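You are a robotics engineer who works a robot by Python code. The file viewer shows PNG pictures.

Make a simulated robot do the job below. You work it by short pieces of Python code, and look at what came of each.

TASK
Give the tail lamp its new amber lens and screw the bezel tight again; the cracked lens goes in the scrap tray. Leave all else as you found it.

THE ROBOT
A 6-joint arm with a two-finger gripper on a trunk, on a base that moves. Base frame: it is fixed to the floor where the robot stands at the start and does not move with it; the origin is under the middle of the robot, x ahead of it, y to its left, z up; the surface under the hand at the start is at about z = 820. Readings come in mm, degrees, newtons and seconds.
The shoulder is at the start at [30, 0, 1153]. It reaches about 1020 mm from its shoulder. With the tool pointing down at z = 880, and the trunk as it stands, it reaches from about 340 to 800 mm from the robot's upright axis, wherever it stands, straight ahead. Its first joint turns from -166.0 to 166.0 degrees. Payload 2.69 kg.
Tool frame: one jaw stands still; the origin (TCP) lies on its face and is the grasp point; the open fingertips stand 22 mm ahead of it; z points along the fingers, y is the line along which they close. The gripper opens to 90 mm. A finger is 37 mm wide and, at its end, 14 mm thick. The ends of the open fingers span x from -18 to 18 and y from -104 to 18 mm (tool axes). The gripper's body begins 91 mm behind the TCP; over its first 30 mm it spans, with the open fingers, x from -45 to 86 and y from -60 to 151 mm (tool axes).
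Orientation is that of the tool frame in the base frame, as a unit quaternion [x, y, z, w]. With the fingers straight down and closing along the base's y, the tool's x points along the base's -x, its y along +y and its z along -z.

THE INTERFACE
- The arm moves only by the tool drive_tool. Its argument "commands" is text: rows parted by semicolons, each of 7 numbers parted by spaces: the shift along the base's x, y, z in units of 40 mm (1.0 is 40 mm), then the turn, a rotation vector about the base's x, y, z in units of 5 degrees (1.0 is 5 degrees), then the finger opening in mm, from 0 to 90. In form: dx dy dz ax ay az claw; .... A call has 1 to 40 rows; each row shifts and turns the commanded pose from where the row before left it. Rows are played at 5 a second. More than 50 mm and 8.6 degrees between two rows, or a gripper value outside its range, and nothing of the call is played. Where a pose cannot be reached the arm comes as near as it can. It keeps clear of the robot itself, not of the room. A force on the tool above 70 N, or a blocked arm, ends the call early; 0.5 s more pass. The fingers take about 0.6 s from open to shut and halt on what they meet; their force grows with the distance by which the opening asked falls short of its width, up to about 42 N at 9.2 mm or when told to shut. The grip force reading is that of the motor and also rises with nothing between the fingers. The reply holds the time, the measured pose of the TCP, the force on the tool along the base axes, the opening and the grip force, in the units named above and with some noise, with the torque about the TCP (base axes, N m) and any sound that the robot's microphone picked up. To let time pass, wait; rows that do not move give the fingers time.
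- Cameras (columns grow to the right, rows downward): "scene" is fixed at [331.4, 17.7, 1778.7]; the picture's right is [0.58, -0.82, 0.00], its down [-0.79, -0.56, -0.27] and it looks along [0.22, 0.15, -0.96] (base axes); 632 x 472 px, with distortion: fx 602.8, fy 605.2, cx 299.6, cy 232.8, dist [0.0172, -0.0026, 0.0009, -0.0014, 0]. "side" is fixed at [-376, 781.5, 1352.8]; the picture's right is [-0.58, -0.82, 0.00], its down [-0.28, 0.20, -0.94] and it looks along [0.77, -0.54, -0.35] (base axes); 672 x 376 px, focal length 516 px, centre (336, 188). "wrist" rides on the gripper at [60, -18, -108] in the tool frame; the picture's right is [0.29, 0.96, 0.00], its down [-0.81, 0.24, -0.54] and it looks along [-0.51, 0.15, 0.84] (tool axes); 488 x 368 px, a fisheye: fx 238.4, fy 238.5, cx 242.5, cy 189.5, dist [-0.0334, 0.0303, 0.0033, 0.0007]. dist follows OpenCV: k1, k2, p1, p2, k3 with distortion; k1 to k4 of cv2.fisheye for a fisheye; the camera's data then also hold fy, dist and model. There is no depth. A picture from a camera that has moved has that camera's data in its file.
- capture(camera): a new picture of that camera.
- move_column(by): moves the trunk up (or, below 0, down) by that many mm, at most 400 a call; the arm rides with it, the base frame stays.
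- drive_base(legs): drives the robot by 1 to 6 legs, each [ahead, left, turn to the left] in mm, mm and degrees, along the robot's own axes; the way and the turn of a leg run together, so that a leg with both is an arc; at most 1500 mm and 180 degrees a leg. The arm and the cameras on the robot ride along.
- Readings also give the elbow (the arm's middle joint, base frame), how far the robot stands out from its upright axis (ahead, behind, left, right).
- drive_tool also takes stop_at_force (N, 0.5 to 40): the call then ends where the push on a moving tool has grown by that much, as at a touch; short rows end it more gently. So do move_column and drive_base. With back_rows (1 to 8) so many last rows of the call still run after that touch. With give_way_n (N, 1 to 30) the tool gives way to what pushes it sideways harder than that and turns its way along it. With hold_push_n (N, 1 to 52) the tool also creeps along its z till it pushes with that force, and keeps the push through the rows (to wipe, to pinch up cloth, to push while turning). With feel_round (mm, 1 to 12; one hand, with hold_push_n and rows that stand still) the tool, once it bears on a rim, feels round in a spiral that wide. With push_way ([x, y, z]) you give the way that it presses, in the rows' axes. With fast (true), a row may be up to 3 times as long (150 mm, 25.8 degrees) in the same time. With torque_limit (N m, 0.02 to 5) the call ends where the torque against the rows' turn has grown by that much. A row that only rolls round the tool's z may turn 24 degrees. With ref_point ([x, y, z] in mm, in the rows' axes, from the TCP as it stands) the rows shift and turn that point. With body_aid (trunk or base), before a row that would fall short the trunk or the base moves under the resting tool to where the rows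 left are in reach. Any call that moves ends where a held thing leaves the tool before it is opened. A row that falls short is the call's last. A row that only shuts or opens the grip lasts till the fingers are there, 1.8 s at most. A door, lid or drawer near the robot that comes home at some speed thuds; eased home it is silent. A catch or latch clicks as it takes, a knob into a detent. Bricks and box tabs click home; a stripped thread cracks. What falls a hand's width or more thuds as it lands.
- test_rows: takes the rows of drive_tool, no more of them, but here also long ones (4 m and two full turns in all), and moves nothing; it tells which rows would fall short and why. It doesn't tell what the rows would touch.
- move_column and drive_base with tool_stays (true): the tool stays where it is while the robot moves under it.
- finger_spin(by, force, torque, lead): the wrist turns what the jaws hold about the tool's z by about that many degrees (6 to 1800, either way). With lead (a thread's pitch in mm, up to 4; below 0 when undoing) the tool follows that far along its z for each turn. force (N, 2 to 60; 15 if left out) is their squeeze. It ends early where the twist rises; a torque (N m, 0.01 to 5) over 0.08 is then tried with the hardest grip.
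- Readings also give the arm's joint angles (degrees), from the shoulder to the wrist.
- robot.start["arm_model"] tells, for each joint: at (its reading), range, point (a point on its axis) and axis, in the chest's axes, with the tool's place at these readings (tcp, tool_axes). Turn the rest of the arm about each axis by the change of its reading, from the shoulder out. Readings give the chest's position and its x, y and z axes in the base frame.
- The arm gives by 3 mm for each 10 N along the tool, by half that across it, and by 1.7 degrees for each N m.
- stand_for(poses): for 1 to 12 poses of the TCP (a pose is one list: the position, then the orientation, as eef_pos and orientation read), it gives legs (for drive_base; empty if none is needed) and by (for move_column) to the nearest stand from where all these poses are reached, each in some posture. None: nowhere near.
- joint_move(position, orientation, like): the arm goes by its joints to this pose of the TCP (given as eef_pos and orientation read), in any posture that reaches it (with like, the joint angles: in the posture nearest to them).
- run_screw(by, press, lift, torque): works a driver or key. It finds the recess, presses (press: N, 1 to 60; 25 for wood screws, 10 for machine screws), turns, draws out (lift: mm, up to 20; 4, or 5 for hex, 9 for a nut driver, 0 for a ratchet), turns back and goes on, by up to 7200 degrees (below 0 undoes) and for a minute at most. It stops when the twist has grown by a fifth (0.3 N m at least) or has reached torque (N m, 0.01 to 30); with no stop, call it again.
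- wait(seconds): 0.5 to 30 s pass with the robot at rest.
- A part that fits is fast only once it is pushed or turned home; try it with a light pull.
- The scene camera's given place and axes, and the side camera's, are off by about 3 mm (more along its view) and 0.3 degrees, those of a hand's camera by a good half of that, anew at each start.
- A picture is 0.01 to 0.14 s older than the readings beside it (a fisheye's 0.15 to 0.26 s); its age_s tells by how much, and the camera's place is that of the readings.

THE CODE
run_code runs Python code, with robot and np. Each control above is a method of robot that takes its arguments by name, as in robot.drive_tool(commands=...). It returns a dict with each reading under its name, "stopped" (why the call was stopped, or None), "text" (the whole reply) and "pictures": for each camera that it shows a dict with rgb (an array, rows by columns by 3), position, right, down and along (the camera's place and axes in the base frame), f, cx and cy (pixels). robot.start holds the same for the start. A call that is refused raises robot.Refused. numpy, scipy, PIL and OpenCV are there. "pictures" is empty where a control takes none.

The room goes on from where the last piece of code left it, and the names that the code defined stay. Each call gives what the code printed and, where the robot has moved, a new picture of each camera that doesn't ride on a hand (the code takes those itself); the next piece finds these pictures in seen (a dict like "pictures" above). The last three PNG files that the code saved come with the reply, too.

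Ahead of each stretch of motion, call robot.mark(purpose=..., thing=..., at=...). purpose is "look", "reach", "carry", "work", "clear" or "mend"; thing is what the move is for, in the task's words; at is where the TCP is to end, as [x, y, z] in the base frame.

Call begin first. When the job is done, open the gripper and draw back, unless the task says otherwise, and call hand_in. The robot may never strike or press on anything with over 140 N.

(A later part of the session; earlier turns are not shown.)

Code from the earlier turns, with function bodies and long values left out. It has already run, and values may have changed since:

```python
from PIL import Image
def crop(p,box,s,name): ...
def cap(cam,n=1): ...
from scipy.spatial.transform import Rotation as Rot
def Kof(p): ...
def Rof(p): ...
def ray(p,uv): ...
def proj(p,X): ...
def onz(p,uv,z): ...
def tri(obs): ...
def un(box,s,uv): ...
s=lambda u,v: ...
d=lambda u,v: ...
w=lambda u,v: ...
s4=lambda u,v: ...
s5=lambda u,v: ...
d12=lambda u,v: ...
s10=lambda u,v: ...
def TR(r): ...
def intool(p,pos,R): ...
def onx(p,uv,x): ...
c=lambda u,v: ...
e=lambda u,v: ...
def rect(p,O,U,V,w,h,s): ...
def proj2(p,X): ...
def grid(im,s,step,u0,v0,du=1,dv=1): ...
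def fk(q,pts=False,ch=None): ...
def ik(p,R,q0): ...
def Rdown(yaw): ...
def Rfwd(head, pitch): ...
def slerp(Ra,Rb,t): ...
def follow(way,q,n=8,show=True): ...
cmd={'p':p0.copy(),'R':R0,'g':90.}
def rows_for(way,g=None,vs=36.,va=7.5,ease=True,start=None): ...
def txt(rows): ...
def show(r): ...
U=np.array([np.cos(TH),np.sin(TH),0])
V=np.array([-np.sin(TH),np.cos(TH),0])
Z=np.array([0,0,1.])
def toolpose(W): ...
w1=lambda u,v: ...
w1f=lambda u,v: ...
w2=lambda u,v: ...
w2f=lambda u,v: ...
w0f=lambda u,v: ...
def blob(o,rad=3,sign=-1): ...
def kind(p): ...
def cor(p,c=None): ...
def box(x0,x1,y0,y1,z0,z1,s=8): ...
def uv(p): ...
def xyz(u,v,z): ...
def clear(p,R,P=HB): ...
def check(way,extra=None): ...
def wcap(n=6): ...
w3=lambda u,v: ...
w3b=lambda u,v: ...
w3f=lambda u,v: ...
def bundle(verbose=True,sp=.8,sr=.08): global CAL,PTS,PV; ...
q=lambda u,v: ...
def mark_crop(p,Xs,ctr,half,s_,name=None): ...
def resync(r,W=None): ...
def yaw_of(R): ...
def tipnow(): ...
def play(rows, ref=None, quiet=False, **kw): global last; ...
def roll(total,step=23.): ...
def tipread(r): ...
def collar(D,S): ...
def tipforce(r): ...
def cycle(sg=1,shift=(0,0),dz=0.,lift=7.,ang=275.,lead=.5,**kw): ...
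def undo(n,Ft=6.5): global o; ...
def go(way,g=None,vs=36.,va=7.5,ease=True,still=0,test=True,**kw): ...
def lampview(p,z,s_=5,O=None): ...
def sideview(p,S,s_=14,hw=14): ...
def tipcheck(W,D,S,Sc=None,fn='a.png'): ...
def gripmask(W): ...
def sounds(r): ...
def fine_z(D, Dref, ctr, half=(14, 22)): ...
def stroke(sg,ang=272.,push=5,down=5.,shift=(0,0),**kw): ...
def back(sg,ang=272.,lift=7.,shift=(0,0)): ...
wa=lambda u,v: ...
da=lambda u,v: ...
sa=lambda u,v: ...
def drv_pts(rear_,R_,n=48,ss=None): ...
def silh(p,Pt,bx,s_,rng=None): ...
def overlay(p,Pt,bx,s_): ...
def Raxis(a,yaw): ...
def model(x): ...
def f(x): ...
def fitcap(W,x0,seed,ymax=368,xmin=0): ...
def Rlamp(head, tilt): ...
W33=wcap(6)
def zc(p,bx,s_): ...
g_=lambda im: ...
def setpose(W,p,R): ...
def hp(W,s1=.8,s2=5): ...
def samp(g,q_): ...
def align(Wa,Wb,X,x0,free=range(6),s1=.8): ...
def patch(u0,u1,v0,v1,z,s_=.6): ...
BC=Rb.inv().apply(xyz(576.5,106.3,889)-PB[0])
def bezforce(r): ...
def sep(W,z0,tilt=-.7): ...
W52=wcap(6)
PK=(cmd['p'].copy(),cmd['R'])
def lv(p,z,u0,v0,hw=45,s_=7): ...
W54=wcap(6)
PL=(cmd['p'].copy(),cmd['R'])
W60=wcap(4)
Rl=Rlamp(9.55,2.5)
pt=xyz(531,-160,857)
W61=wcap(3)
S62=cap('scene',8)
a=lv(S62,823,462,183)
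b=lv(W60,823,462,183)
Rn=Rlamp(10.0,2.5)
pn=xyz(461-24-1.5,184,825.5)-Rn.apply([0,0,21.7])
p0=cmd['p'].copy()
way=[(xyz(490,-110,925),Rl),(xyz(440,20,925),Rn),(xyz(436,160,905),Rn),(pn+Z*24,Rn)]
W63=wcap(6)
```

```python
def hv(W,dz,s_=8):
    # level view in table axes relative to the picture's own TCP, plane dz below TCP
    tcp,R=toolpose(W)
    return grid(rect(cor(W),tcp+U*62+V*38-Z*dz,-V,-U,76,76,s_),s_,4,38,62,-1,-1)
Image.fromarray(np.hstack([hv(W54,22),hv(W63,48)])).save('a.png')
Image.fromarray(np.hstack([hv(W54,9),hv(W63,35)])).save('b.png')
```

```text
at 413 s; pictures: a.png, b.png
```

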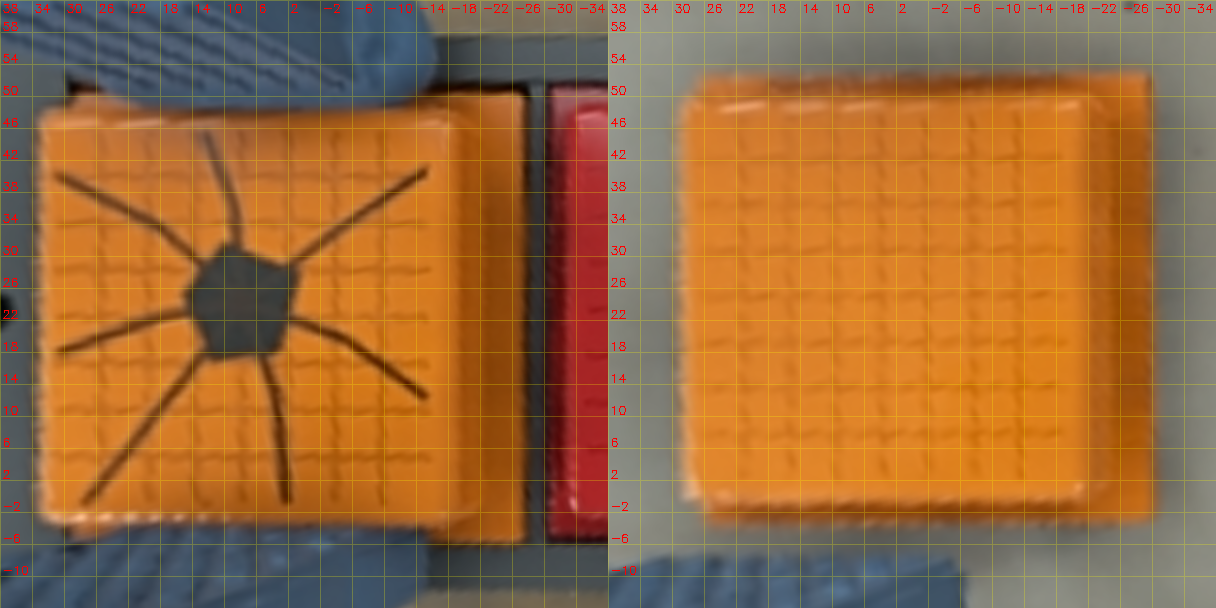

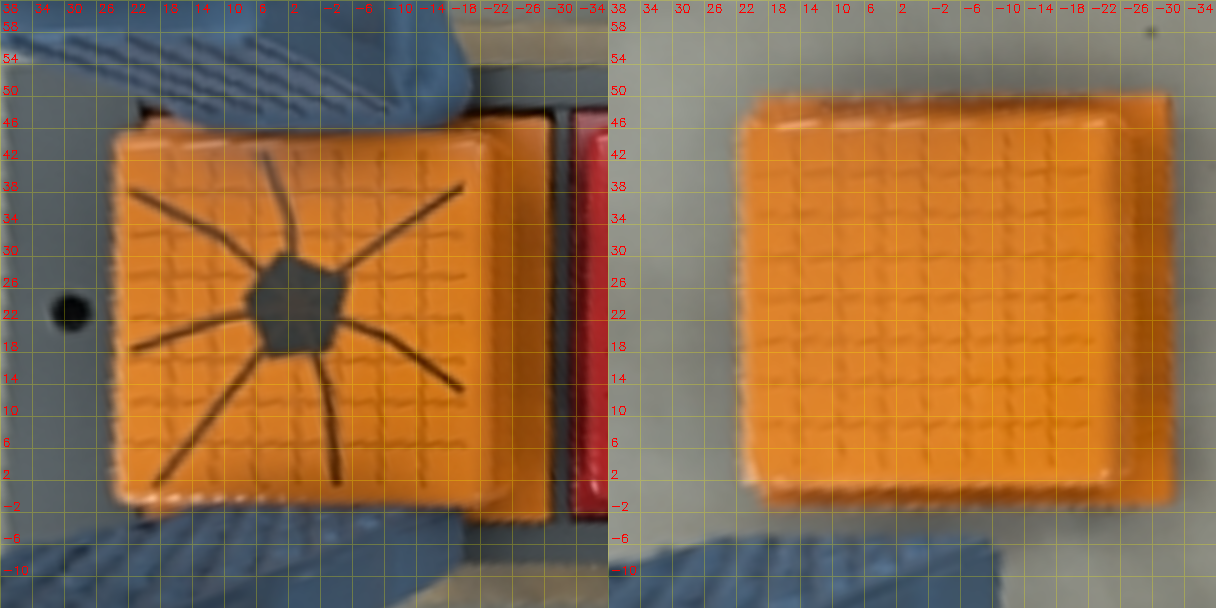

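```python
p1=cmd['p']+U*1.0-V*2.2-Z*25
r=go([(cmd['p']+U*.5-V*2.2-Z*10,Rn),(p1,Rn)],vs=10,g=58,stop_at_force=6)
r=go([(cmd['p']+U*1.0,Rn)],g=42,still=4)
W64=wcap(6)
Image.fromarray(np.hstack([hv(W54,22),hv(W64,22)])).save('a.png')
```

```text
t 414.6 pos [401.4 251.1 846.2] dp [ 0.84 -1.81  0.02] dR [-0.04  0.18 -0.02] F [0.2, 0.4, -1.0] T [0.02, 0.03, 0.01] g 57.6 0.1 stop None
    joint angles: [-33.5, 41.7, 0.0, 120.0, 3.1, 20.6, -69.4] | joints allow a turn about the tool's z of: [240.0, -100.0]
t 415.7 pos [402.4 251.3 845.8] dp [ 0.85 -1.78 -0.38] dR [ 0.03  0.27 -0.02] F [0.0, 0.8, 0.6] T [-0.03, 0.0, 0.01] g 46.7 20.7 stop None
    mean force: [0.25, -0.33, -0.05] | joint angles: [-33.5, 41.8, 0.0, 119.7, 3.0, 20.8, -69.3] | joints allow a turn about the tool's z of: [240.0, -100.0]
tcp(cam) [402.76 251.27 848.42] -cmd [ 1.21 -1.81  2.25] [-0.06  0.33 -0.05]
at 416 s; pictures: scene, side, a.png
```

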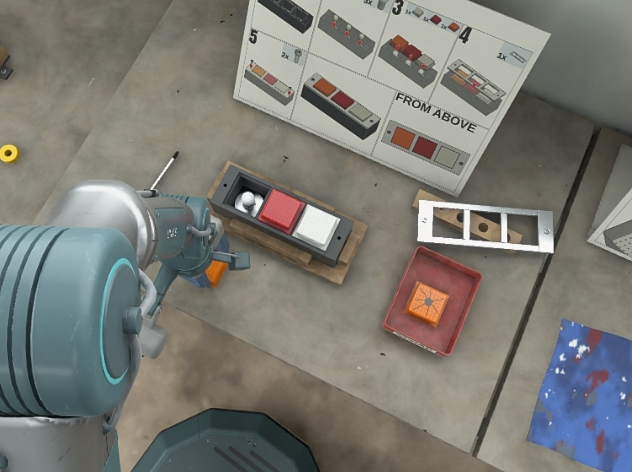

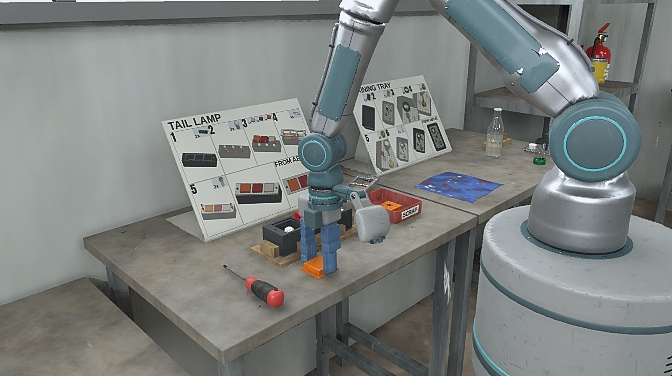

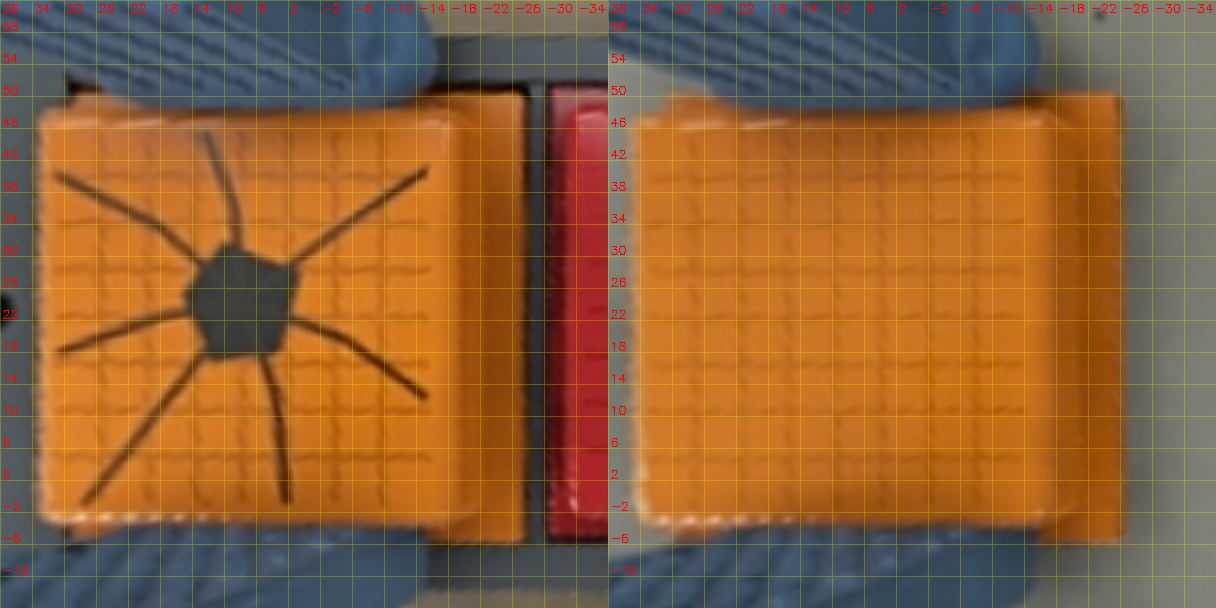

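```python
pl=PL[0]-V*1.4
robot.mark(purpose="carry",thing="new amber lens",at=pl.round().tolist())
p0=cmd['p'].copy()
way=[(p0+Z*45,Rn),(p0+Z*80+U*18,Rn),(pl+Z*34-U*55+V*8,Rl),(pl+Z*28-U*10,Rl),(pl+Z*10,Rl)]
check(way)
r=go(way,still=3)
W65=wcap(6)
Image.fromarray(np.hstack([hv(W60,32),hv(W65,32)])).save('a.png'); crop(W65,(0,0,488,368),2,'c.png')
X=np.vstack([patch(546,606,78,134,884.5)])
print(align(W60,W65,patch(554,598,84,128,897),np.zeros(6),free=[0,1,2,5]))
```

```text
body {'table': 113, 'lamp': 48, 'fix': 79, 'newlens': 95, 'tray': 215, 'block': 239}
fingers {'table': 2, 'lamp': -5, 'fix': 4, 'newlens': -8, 'tray': 253, 'block': 230}
[402. 253. 891.] [-34.  37.   0. 120.   2.  26. -68.] min|q6| 22.0 q7 -69.0 -68.0
[419. 256. 926.] [-33.  34.   0. 117.   2.  32. -69.] min|q6| 27.0 q7 -69.0 -69.0
[462. 254. 942.] [-30.  35.   0. 110.   1.  37. -71.] min|q6| 33.0 q7 -71.0 -69.0
[508. 254. 936.] [-28.  39.   0. 102.   1.  41. -73.] min|q6| 38.0 q7 -73.0 -71.0
[518. 255. 918.] [-27.  42.   0. 100.   1.  40. -73.] min|q6| 40.0 q7 -73.0 -73.0
t 417.8 pos [518.4 253.4 918.7] dp [ 0.89 -2.04  1.02] dR [-0.11 -0.07 -0.05] F [0.1, -0.1, 0.1] T [0.03, -0.05, -0.02] g 46.7 20.5 stop None
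    mean force: [0.14, -0.21, -0.41] | joint angles: [-27.3, 41.2, 0.0, 101.3, 0.9, 39.6, -73.0] | joints allow a turn about the tool's z of: [240.0, -100.0]
tcp(cam) [518.37 253.73 920.13] -cmd [ 0.86 -1.71  2.45] [-0.16 -0.18 -0.06]
(array([ 1.46,  0.33, -0.65,  0.  ,  0.  , -0.07]), 0.22)
at 418 s; pictures: scene, side, a.png, c.png
```

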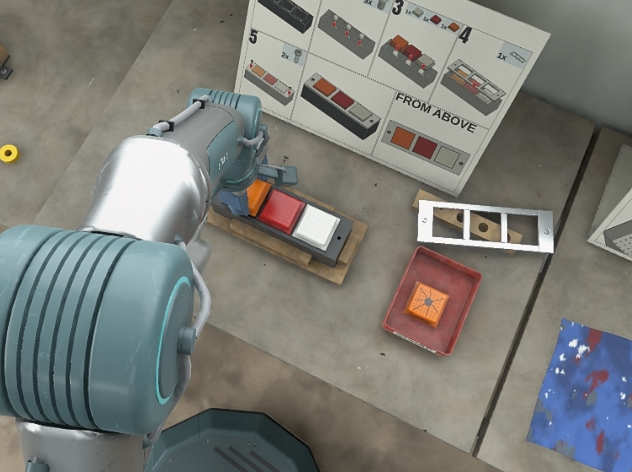

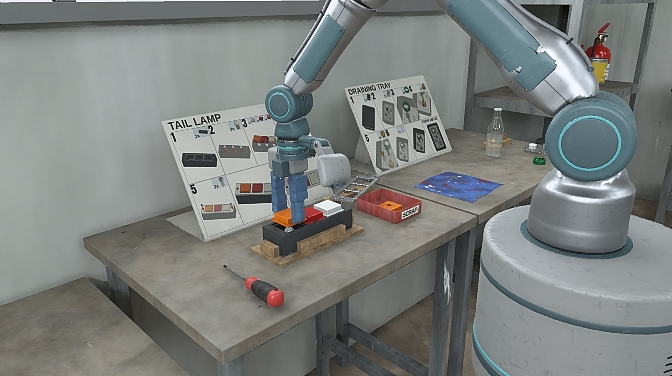

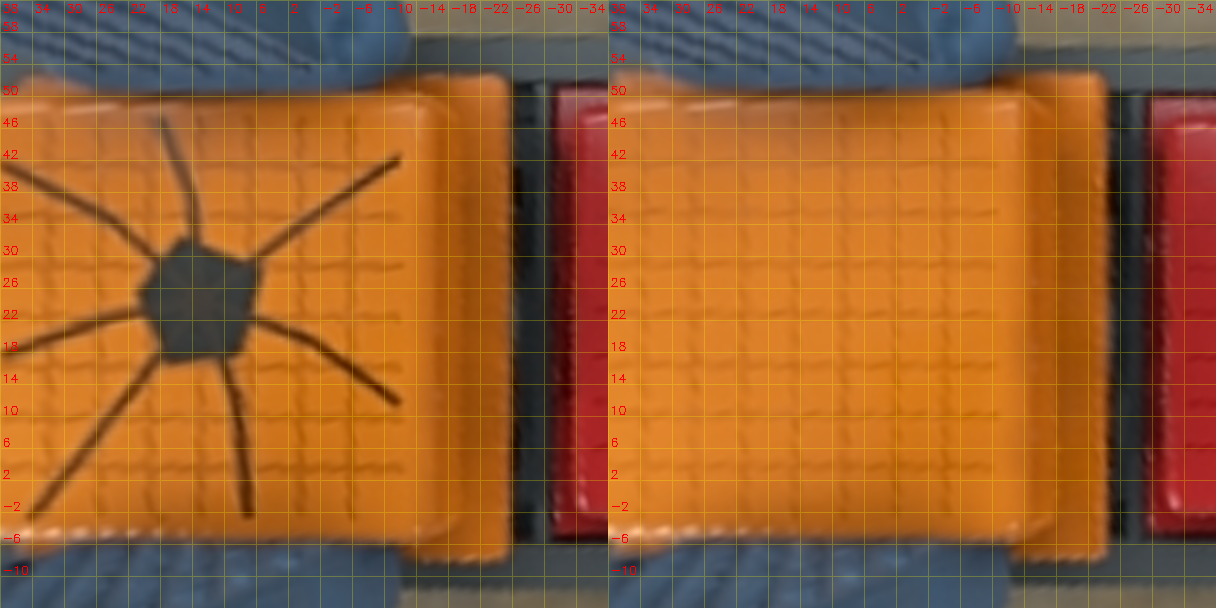

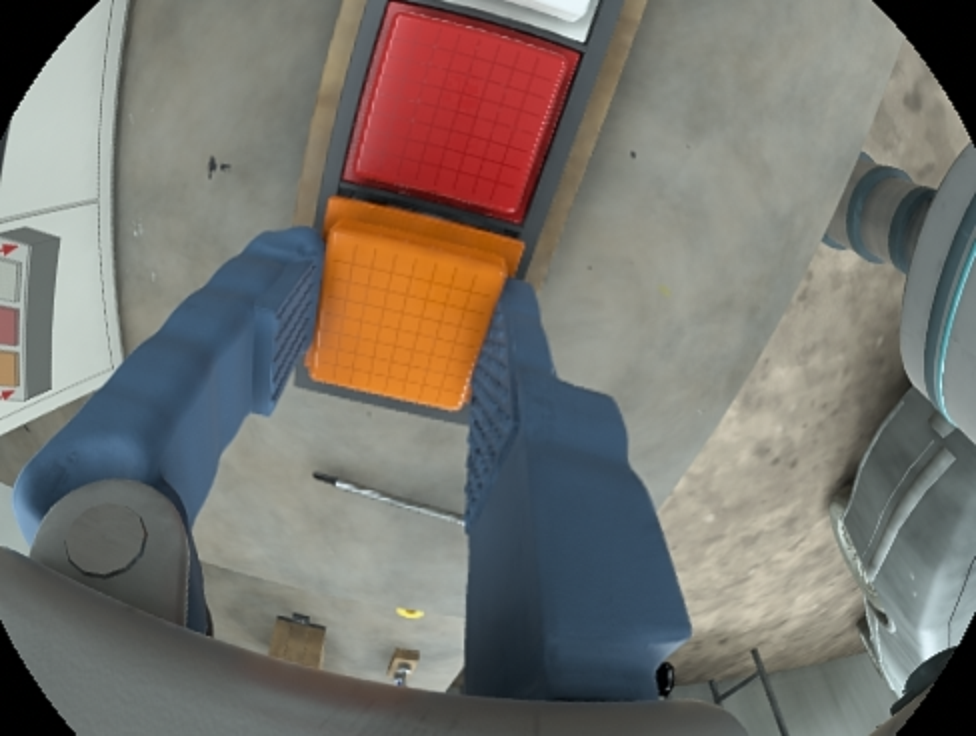

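```python
r=go([(cmd['p']+V*1.0-Z*7,Rl)],vs=4,ease=False,still=3)
W66=wcap(6)
def relhand(Wa,Wb,X):
    x,q=align(Wa,Wb,X,np.zeros(6),free=[0,1,2,5])
    c=X.mean(0); cb=c+xyz(*x[:3]); ta,Ra=toolpose(Wa); tb,Rb=toolpose(Wb)
    # pocket centre in each tool frame, shown in table axes
    P=xyz(576.2,166,884.5); Pb=Rot.from_rotvec(np.radians(x[5])*Z).apply(P-c)+cb
    return uv(Ra.apply(Rb.inv().apply(Pb-tb)-Ra.inv().apply(P-ta))),x[5]-np.degrees((Rb*Ra.inv()).as_rotvec())[2],q
XR=patch(554,598,86,130,897)
print(relhand(W54,W66,XR)); print(relhand(W54,W60,XR))
Image.fromarray(np.hstack([hv(W54,22),hv(W66,28)])).save('a.png')
```

```text
t 419.0 pos [518.2 254.8 911.3] dp [ 0.86 -1.63  0.62] dR [-0.19 -0.16 -0.05] F [-0.2, -0.7, -0.6] T [0.01, 0.02, -0.01] g 46.7 20.4 stop None
    mean force: [0.28, 0.13, -0.54] | joint angles: [-27.3, 42.0, 0.0, 101.2, 0.9, 38.9, -72.9] | joints allow a turn about the tool's z of: [240.0, -100.0]
tcp(cam) [520.2  254.97 912.21] -cmd [ 2.86 -1.46  1.53] [-0.07 -0.21 -0.15]
(array([-0.26,  1.81, -7.07]), np.float64(-0.1946725783349771), 0.28)
(array([  0.2 ,  -0.64, -10.27]), np.float64(-0.061727028777143735), 0.24)
at 419 s; pictures: scene, side, a.png
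```

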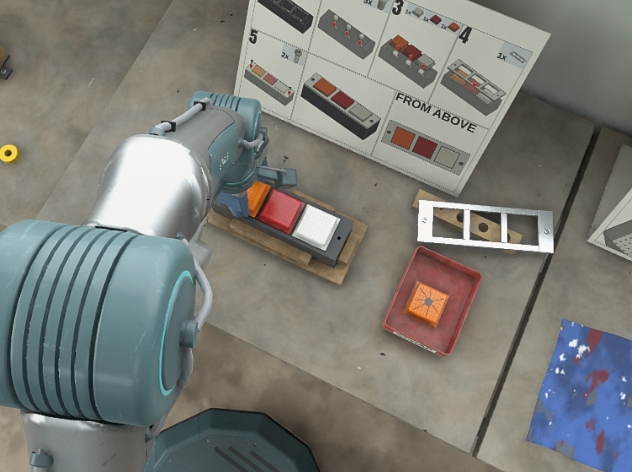

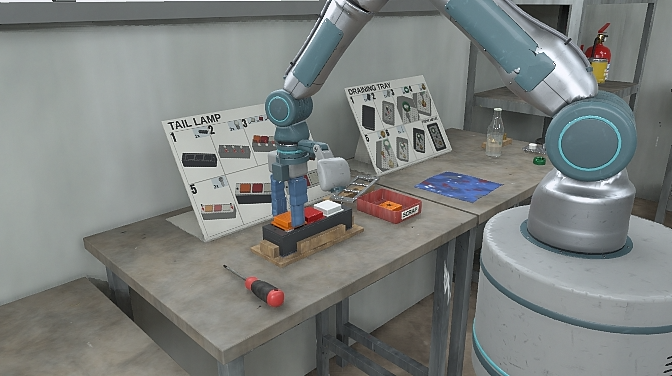

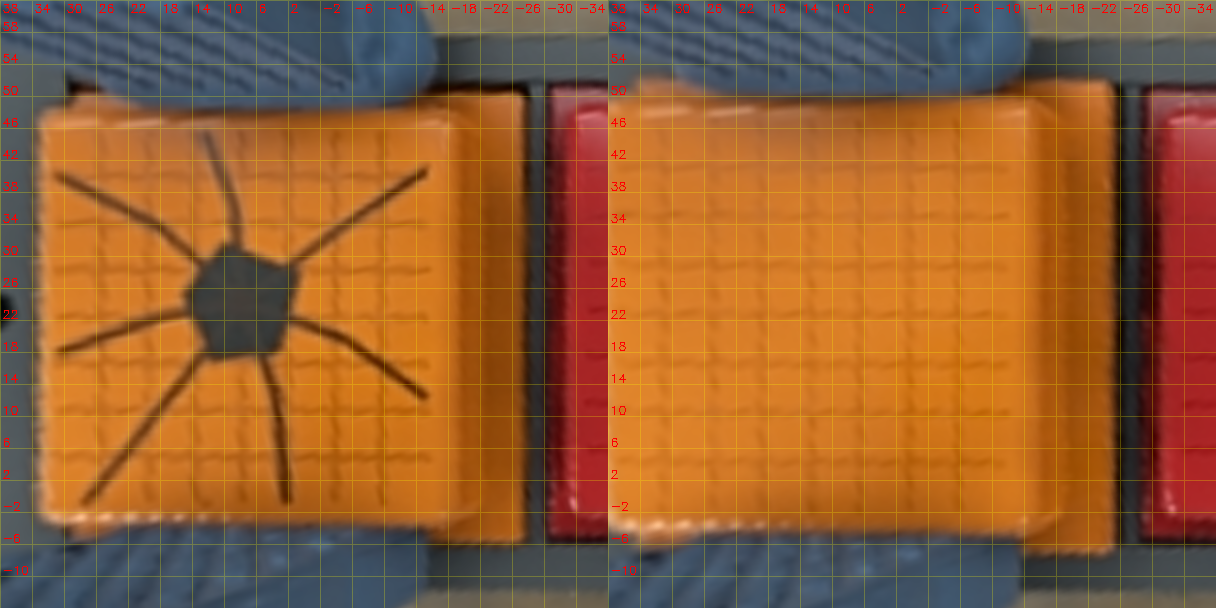

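```python
r=go([(cmd['p']+V*.3-Z*3,Rl),(cmd['p']+V*.3-Z*10,Rl)],vs=1.6,ease=False,stop_at_force=4)
print(sounds(r))
W67=wcap(6); print(relhand(W54,W67,XR))
Image.fromarray(np.hstack([hv(W54,22),hv(W67,22)])).save('a.png')
```

```text
t 420.8 pos [518.8 254.7 905. ] dp [ 1.51 -2.03  4.32] dR [-0.02 -0.14 -0.06] F [0.0, -1.4, 2.1] T [0.06, 0.05, 0.0] g 46.7 21.2 stop stopped in row 7: the force on the tool changed by as much as was asked; the commanded pose now lies on the row's line, as far along as the tool got
    joint angles: [-27.4, 42.8, 0.0, 101.0, 1.0, 38.4, -72.8] | joints allow a turn about the tool's z of: [240.0, -100.0] | stopped in row 7: the force on the tool changed by as much as was asked; the commanded pose now lies on the row's line, as far along as the tool got
["stopped in row 7: the force on the tool changed by as much as was asked; the commanded pose now lies on the row's line, as far along as the tool got"]
tcp(cam) [518.75 255.42 905.76] -cmd [-0.05  0.72  0.76] [-0.08  0.1  -0.14]
(array([-1.09,  0.68,  0.68]), np.float64(0.00183722198772103), 0.19)
at 421 s; pictures: scene, side, a.png
```

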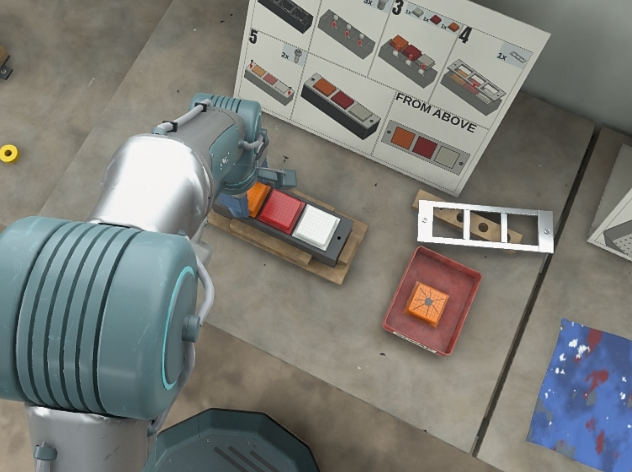

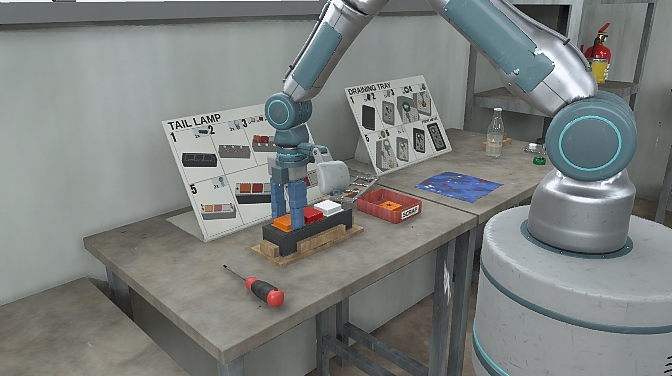

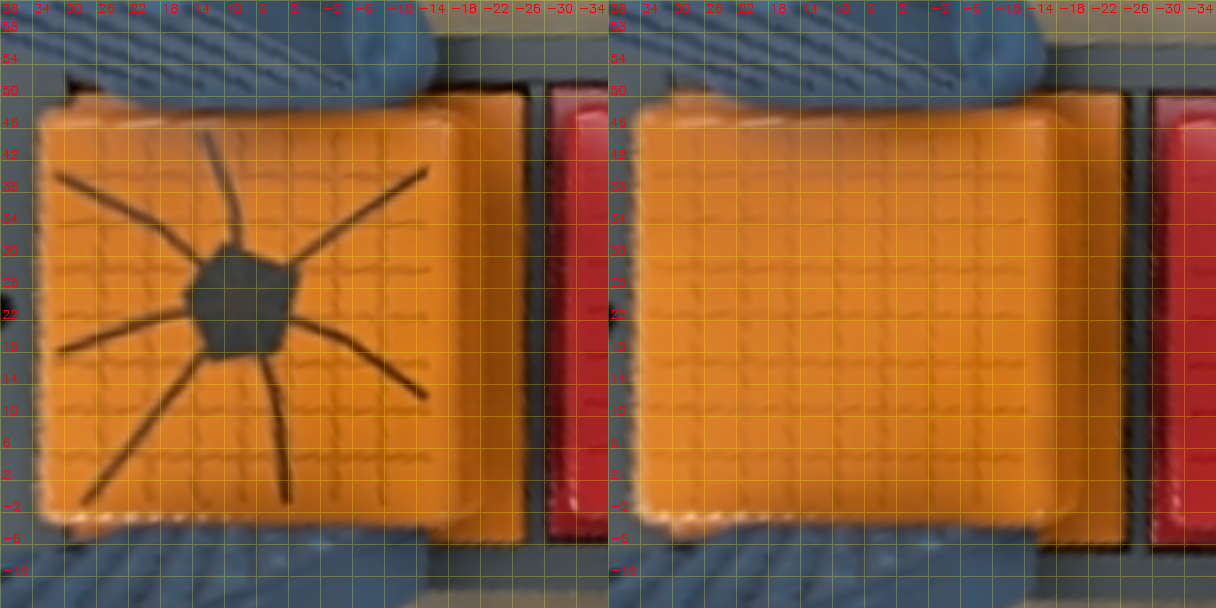

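```python
S68=cap('scene',8)
print(PK, BC)
h=np.radians(29.9); Ab=np.array([np.cos(h),np.sin(h),0]); Bb=np.cross(Z,Ab); cb=xyz(706.6,-195,845)
def bv(p,z=845,s_=5,c=None,A=None):
    c=cb if c is None else c; A=Ab if A is None else A; B=np.cross(Z,A)
    return grid(rect(cor(p),np.r_[c[:2],z]+A*55+B*125,-B,-A,250,110,s_),s_,5,125,55,-1,-1)
Image.fromarray(np.vstack([bv(S68),bv(W52)])).save('a.png')
Rb=Rlamp(29.9,9.3); pb=cb-Ab*35-Rb.apply([0,0,9]); print(pb)
crop(W52,(0,0,488,368),2,'b.png'); crop(W33,(0,0,488,368),2,'c.png')
```

```text
(array([700.82, -90.21, 855.2 ]), Rotation.from_matrix(array([[ 0.5 , -0.85, -0.15],
                            [-0.87, -0.5 , -0.05],
                            [-0.03,  0.16, -0.99]]))) [  0.42 -34.04   3.43]
[700.27 -89.88 853.88]
at 421 s; pictures: a.png, b.png, c.png
```

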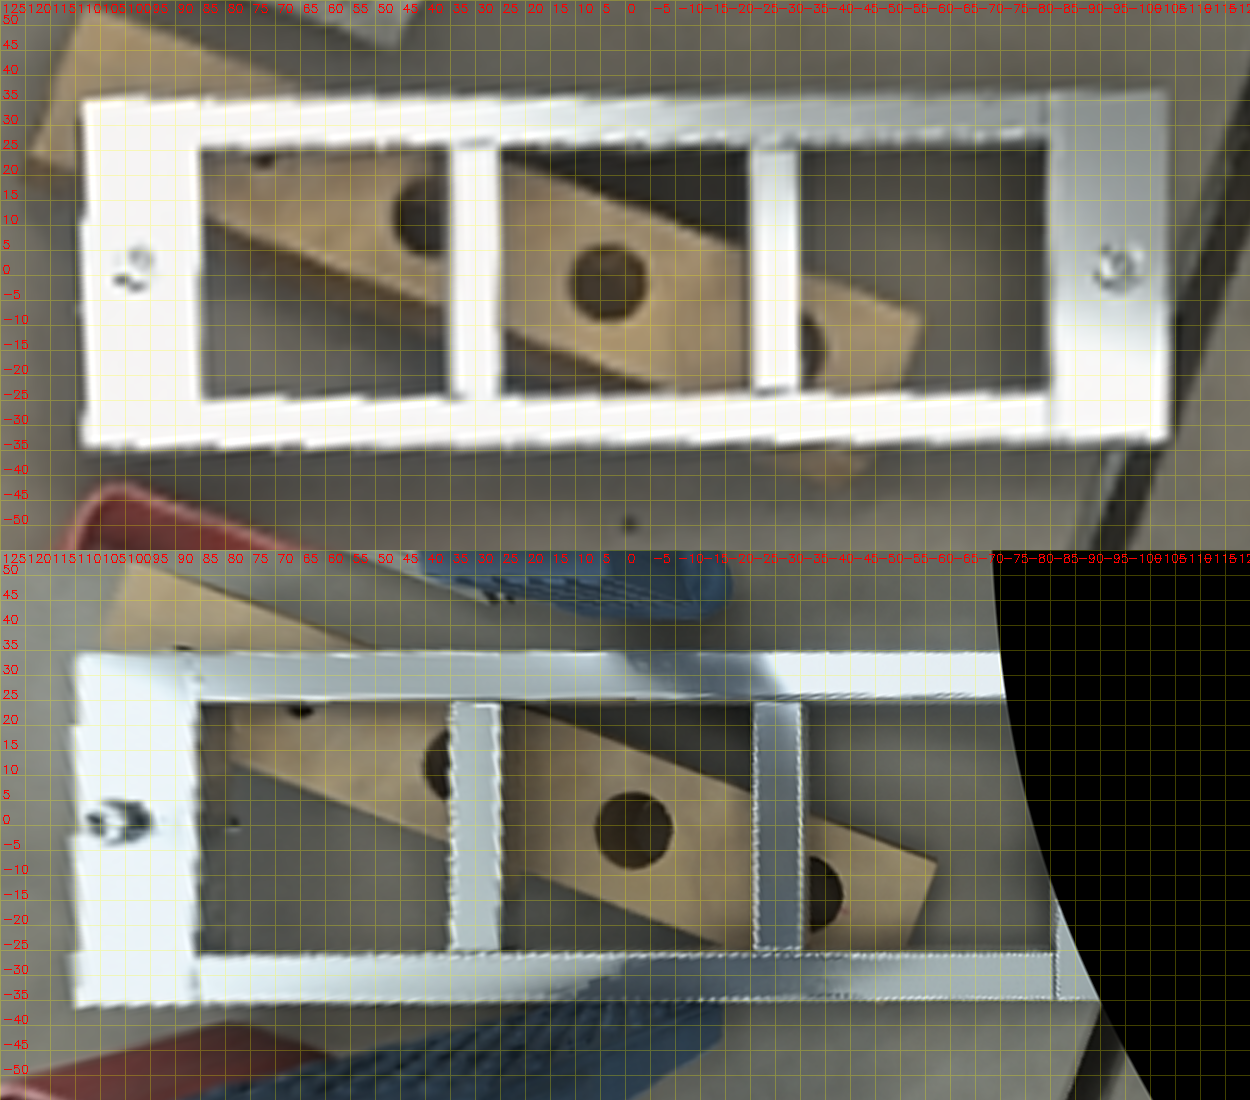

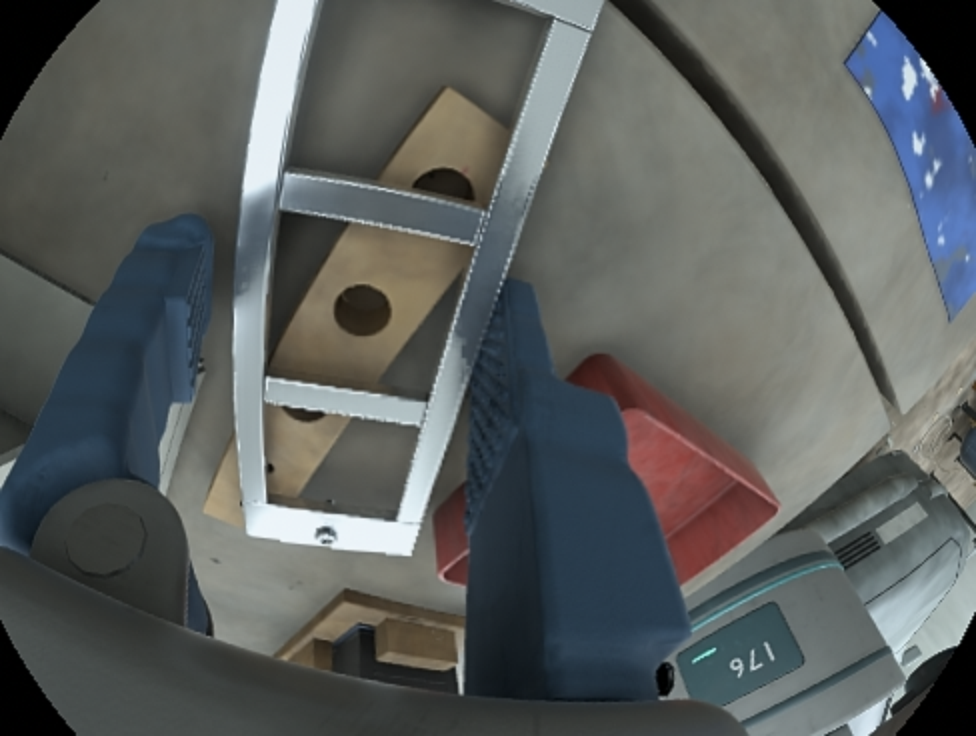

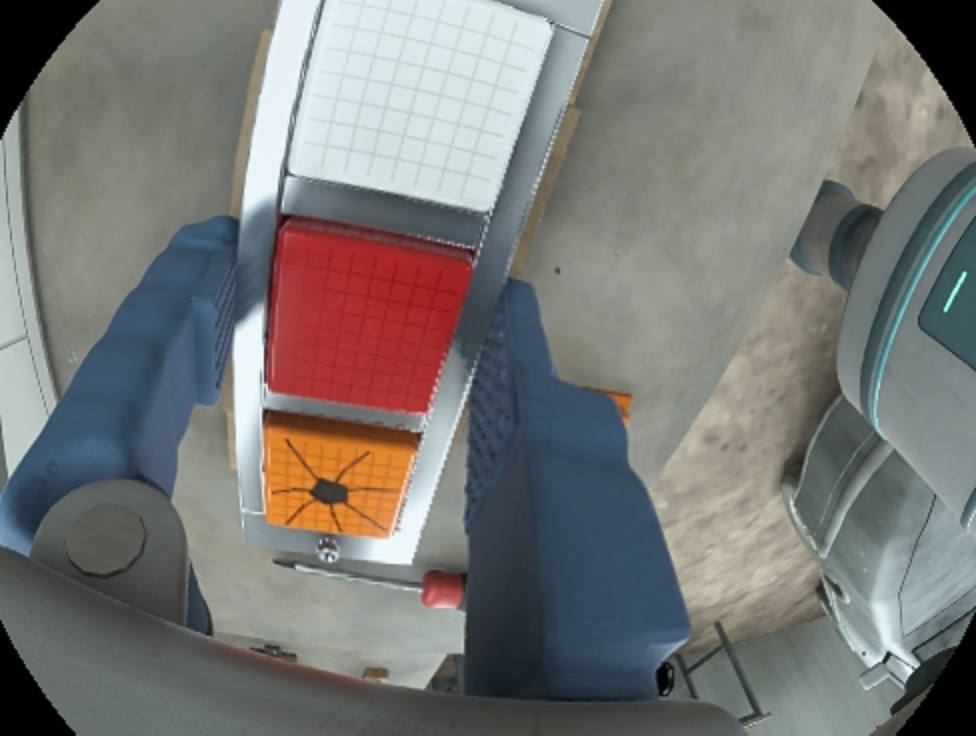

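```python
cmd['R']=Rl
p0=cmd['p'].copy()
robot.mark(purpose="clear",thing="new amber lens",at=(p0+Z*35).round().tolist())
r=go([(p0-U*1.2,Rl)],g=58,still=1)
r=go([(p0-U*2+Z*35,Rl)],g=58)
robot.mark(purpose="reach",thing="bezel",at=pb.round().tolist())
way=[(xyz(556,110,958),Rlamp(12,4),62),(xyz(625,-130,940),Rlamp(26,8),78),(pb-Ab*4+Z*45+Bb*6,Rb,80),(pb-Ab*2.5+Z*22,Rb,80)]
check(way)
r=go(way,still=3)
W69=wcap(6); S69=cap('scene',8); D69=cap('side',6)
Image.fromarray(bv(W69)).save('a.png'); Image.fromarray(np.vstack([lampview(S69,884.5),lampview(S69,897)])).save('b.png')
crop(D69,(240,180,380,270),8,'c.png')
```

```text
t 421.7 pos [517.1 255.8 904.7] dp [-0.52  1.3  -0.3 ] dR [-0.27 -0.08 -0.05] F [0.0, 0.0, 0.0] T [0.0, -0.01, -0.01] g 57.6 0.1 stop None
    joint angles: [-27.4, 42.6, 0.0, 101.4, 0.9, 38.2, -72.8] | joints allow a turn about the tool's z of: [240.0, -100.0]
t 422.5 pos [517.4 255.4 940.5] dp [0.57 1.04 0.5 ] dR [-0.27 -0.08 -0.05] F [0.0, 0.3, 0.5] T [-0.01, -0.01, -0.01] g 57.6 0.1 stop None
    joint angles: [-27.4, 39.1, 0.0, 101.3, 0.9, 41.9, -72.8] | joints allow a turn about the tool's z of: [240.0, -100.0]
body {'table': 134, 'lamp': 128, 'fix': 172, 'newlens': 193, 'tray': 114, 'block': 114}
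fingers {'table': 23, 'lamp': 17, 'fix': 61, 'newlens': 90, 'tray': 24, 'block': 4}
[530. 202. 958.] [-22.  38.   0. 101.   1.  45. -81.] min|q6| 43.0 q7 -81.0 -74.0
[638. -23. 940.] [   1.   49.    0.   82.   -4.   56. -114.] min|q6| 46.0 q7 -114.0 -86.0
[694. -87. 899.] [   6.   61.    0.   64.   -6.   63. -122.] min|q6| 57.0 q7 -122.0 -115.0
[698. -91. 876.] [   6.   64.    0.   62.   -6.   62. -122.] min|q6| 62.0 q7 -122.0 -122.0
t 426.5 pos [697.1 -91.5 874.6] dp [-1.01 -0.37 -1.28] dR [0.01 0.19 0.12] F [-0.9, -0.1, 0.9] T [-0.03, 0.03, 0.02] g 80.7 0.1 stop None
    mean force: [0.01, -0.07, 0.07] | joint angles: [5.9, 62.1, 0.0, 65.0, -6.2, 60.5, -122.5] | joints allow a turn about the tool's z of: [290.0, -50.0]
tcp(cam) [697.88 -92.04 875.24] -cmd [-0.23 -0.91 -0.64] [-0.02  0.11 -0.04]
at 426 s; pictures: scene, side, a.png, b.png, c.png
```

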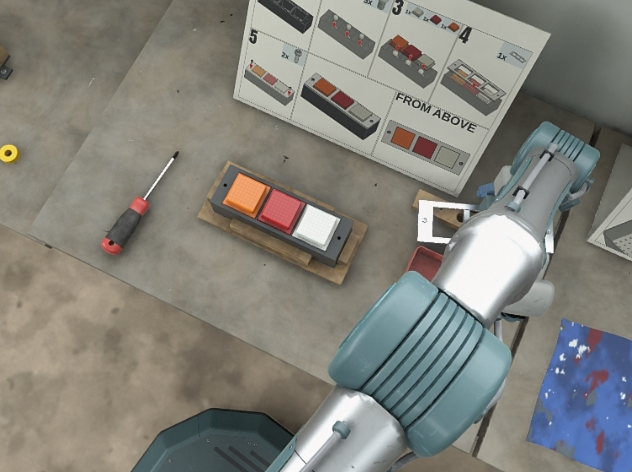

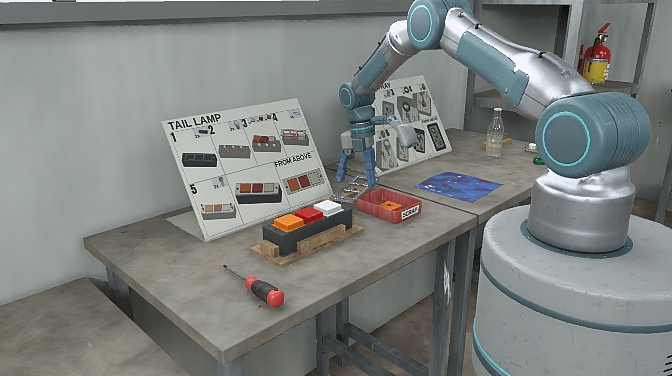

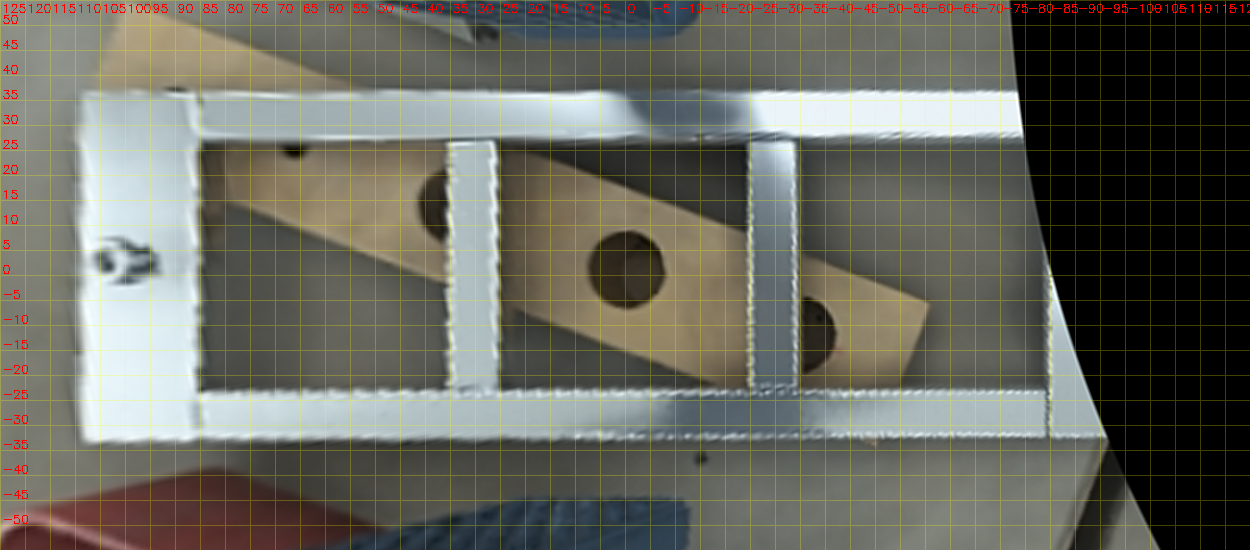

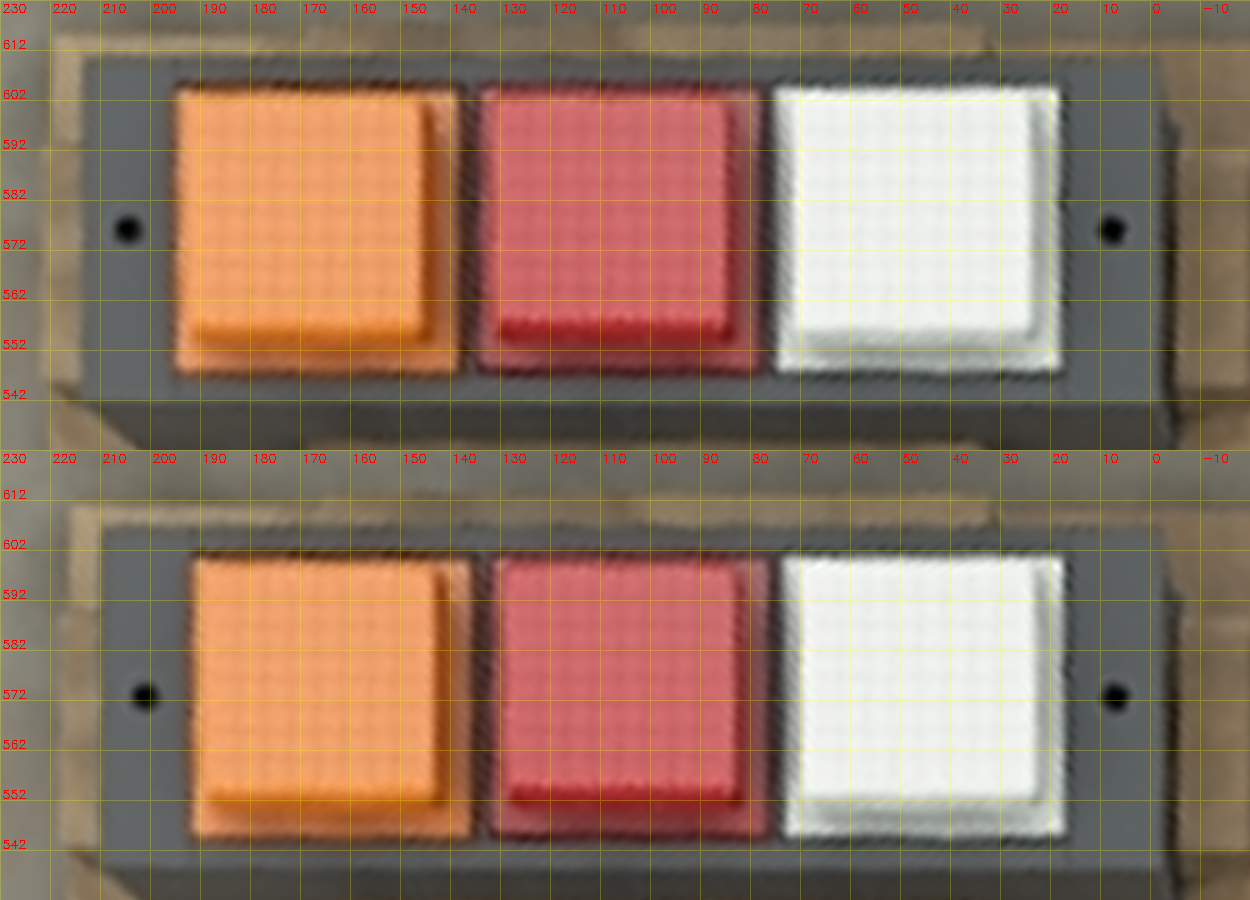

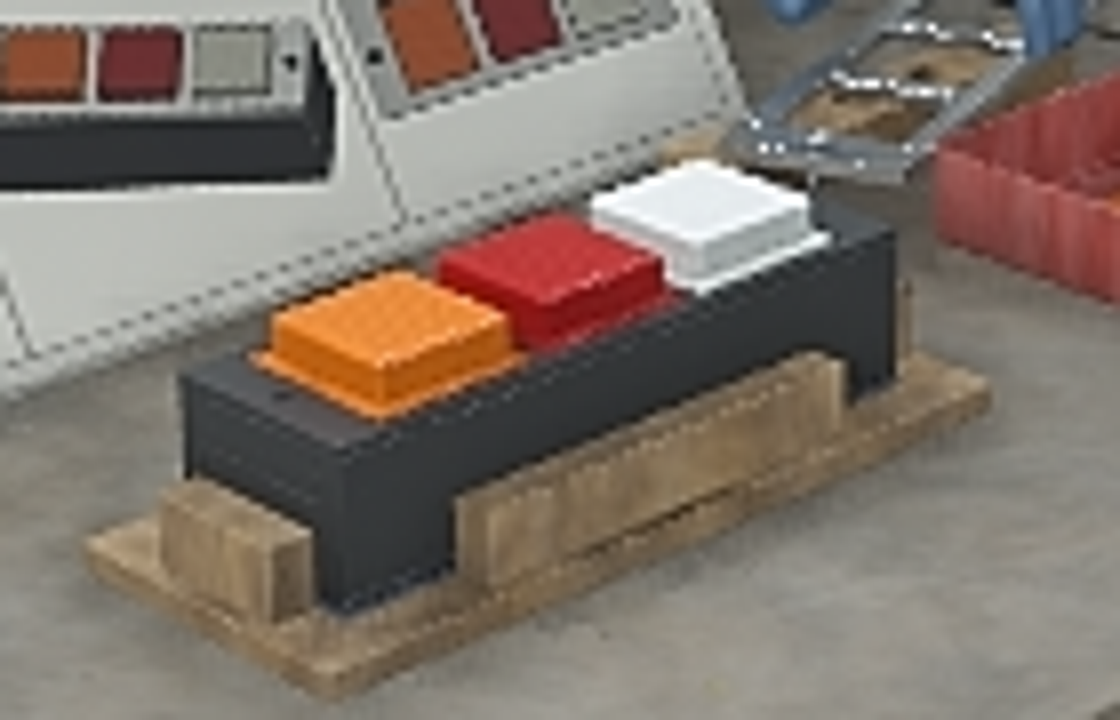

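```python
Rb=Rlamp(30.05,9.3)
p1=pb+Ab*1.0+Bb*1.2+Z*.3
r=go([(cmd['p']+Ab*2+Bb*1.2-Z*10,Rb),(p1,Rb)],vs=10,g=80,stop_at_force=5)
r=go([(cmd['p']+Ab*1.2,Rb)],g=63,still=4)
W70=wcap(6)
def hb(W,z0=9,tilt=9.3,s_=5):
    # view of the plane of the bezel top in the tool frame: near top edge at z_tool=z0
    tcp,R=toolpose(W); t=np.radians(tilt)
    A=R.apply([0,-np.cos(t),-np.sin(t)]); B=R.apply([-1,0,0]); O=tcp+R.apply([0,0,z0])
    return grid(rect(cor(W),O+A*80+B*125,-B,-A,250,90,s_),s_,5,125,80,-1,-1)
Image.fromarray(np.vstack([hb(W33),hb(W70)])).save('a.png'); crop(W70,(0,0,488,368),2,'c.png')
```

```text
t 427.8 pos [700.3 -87.9 854.2] dp [-0.24  0.44  0.02] dR [ 0.01  0.19 -0.03] F [0.5, -0.7, -0.1] T [0.0, 0.0, 0.01] g 80.7 0.1 stop None
    joint angles: [5.6, 64.5, 0.0, 63.5, -6.3, 59.6, -122.0] | joints allow a turn about the tool's z of: [290.0, -50.0]
t 428.9 pos [700.8 -87.5 854.7] dp [-0.78  0.24  0.52] dR [ 0.1   0.13 -0.14] F [-0.3, -0.5, 2.4] T [-0.01, -0.06, 0.01] g 68.4 25.6 stop None
    mean force: [-0.62, -0.38, 1.63] | joint angles: [5.6, 64.6, 0.0, 63.4, -6.1, 59.7, -122.1] | joints allow a turn about the tool's z of: [290.0, -50.0]
tcp(cam) [700.09 -87.72 854.57] -cmd [-1.49  0.02  0.38] [ 0.06  0.09 -0.15]
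at 429 s; pictures: scene, side, a.png, c.png
```

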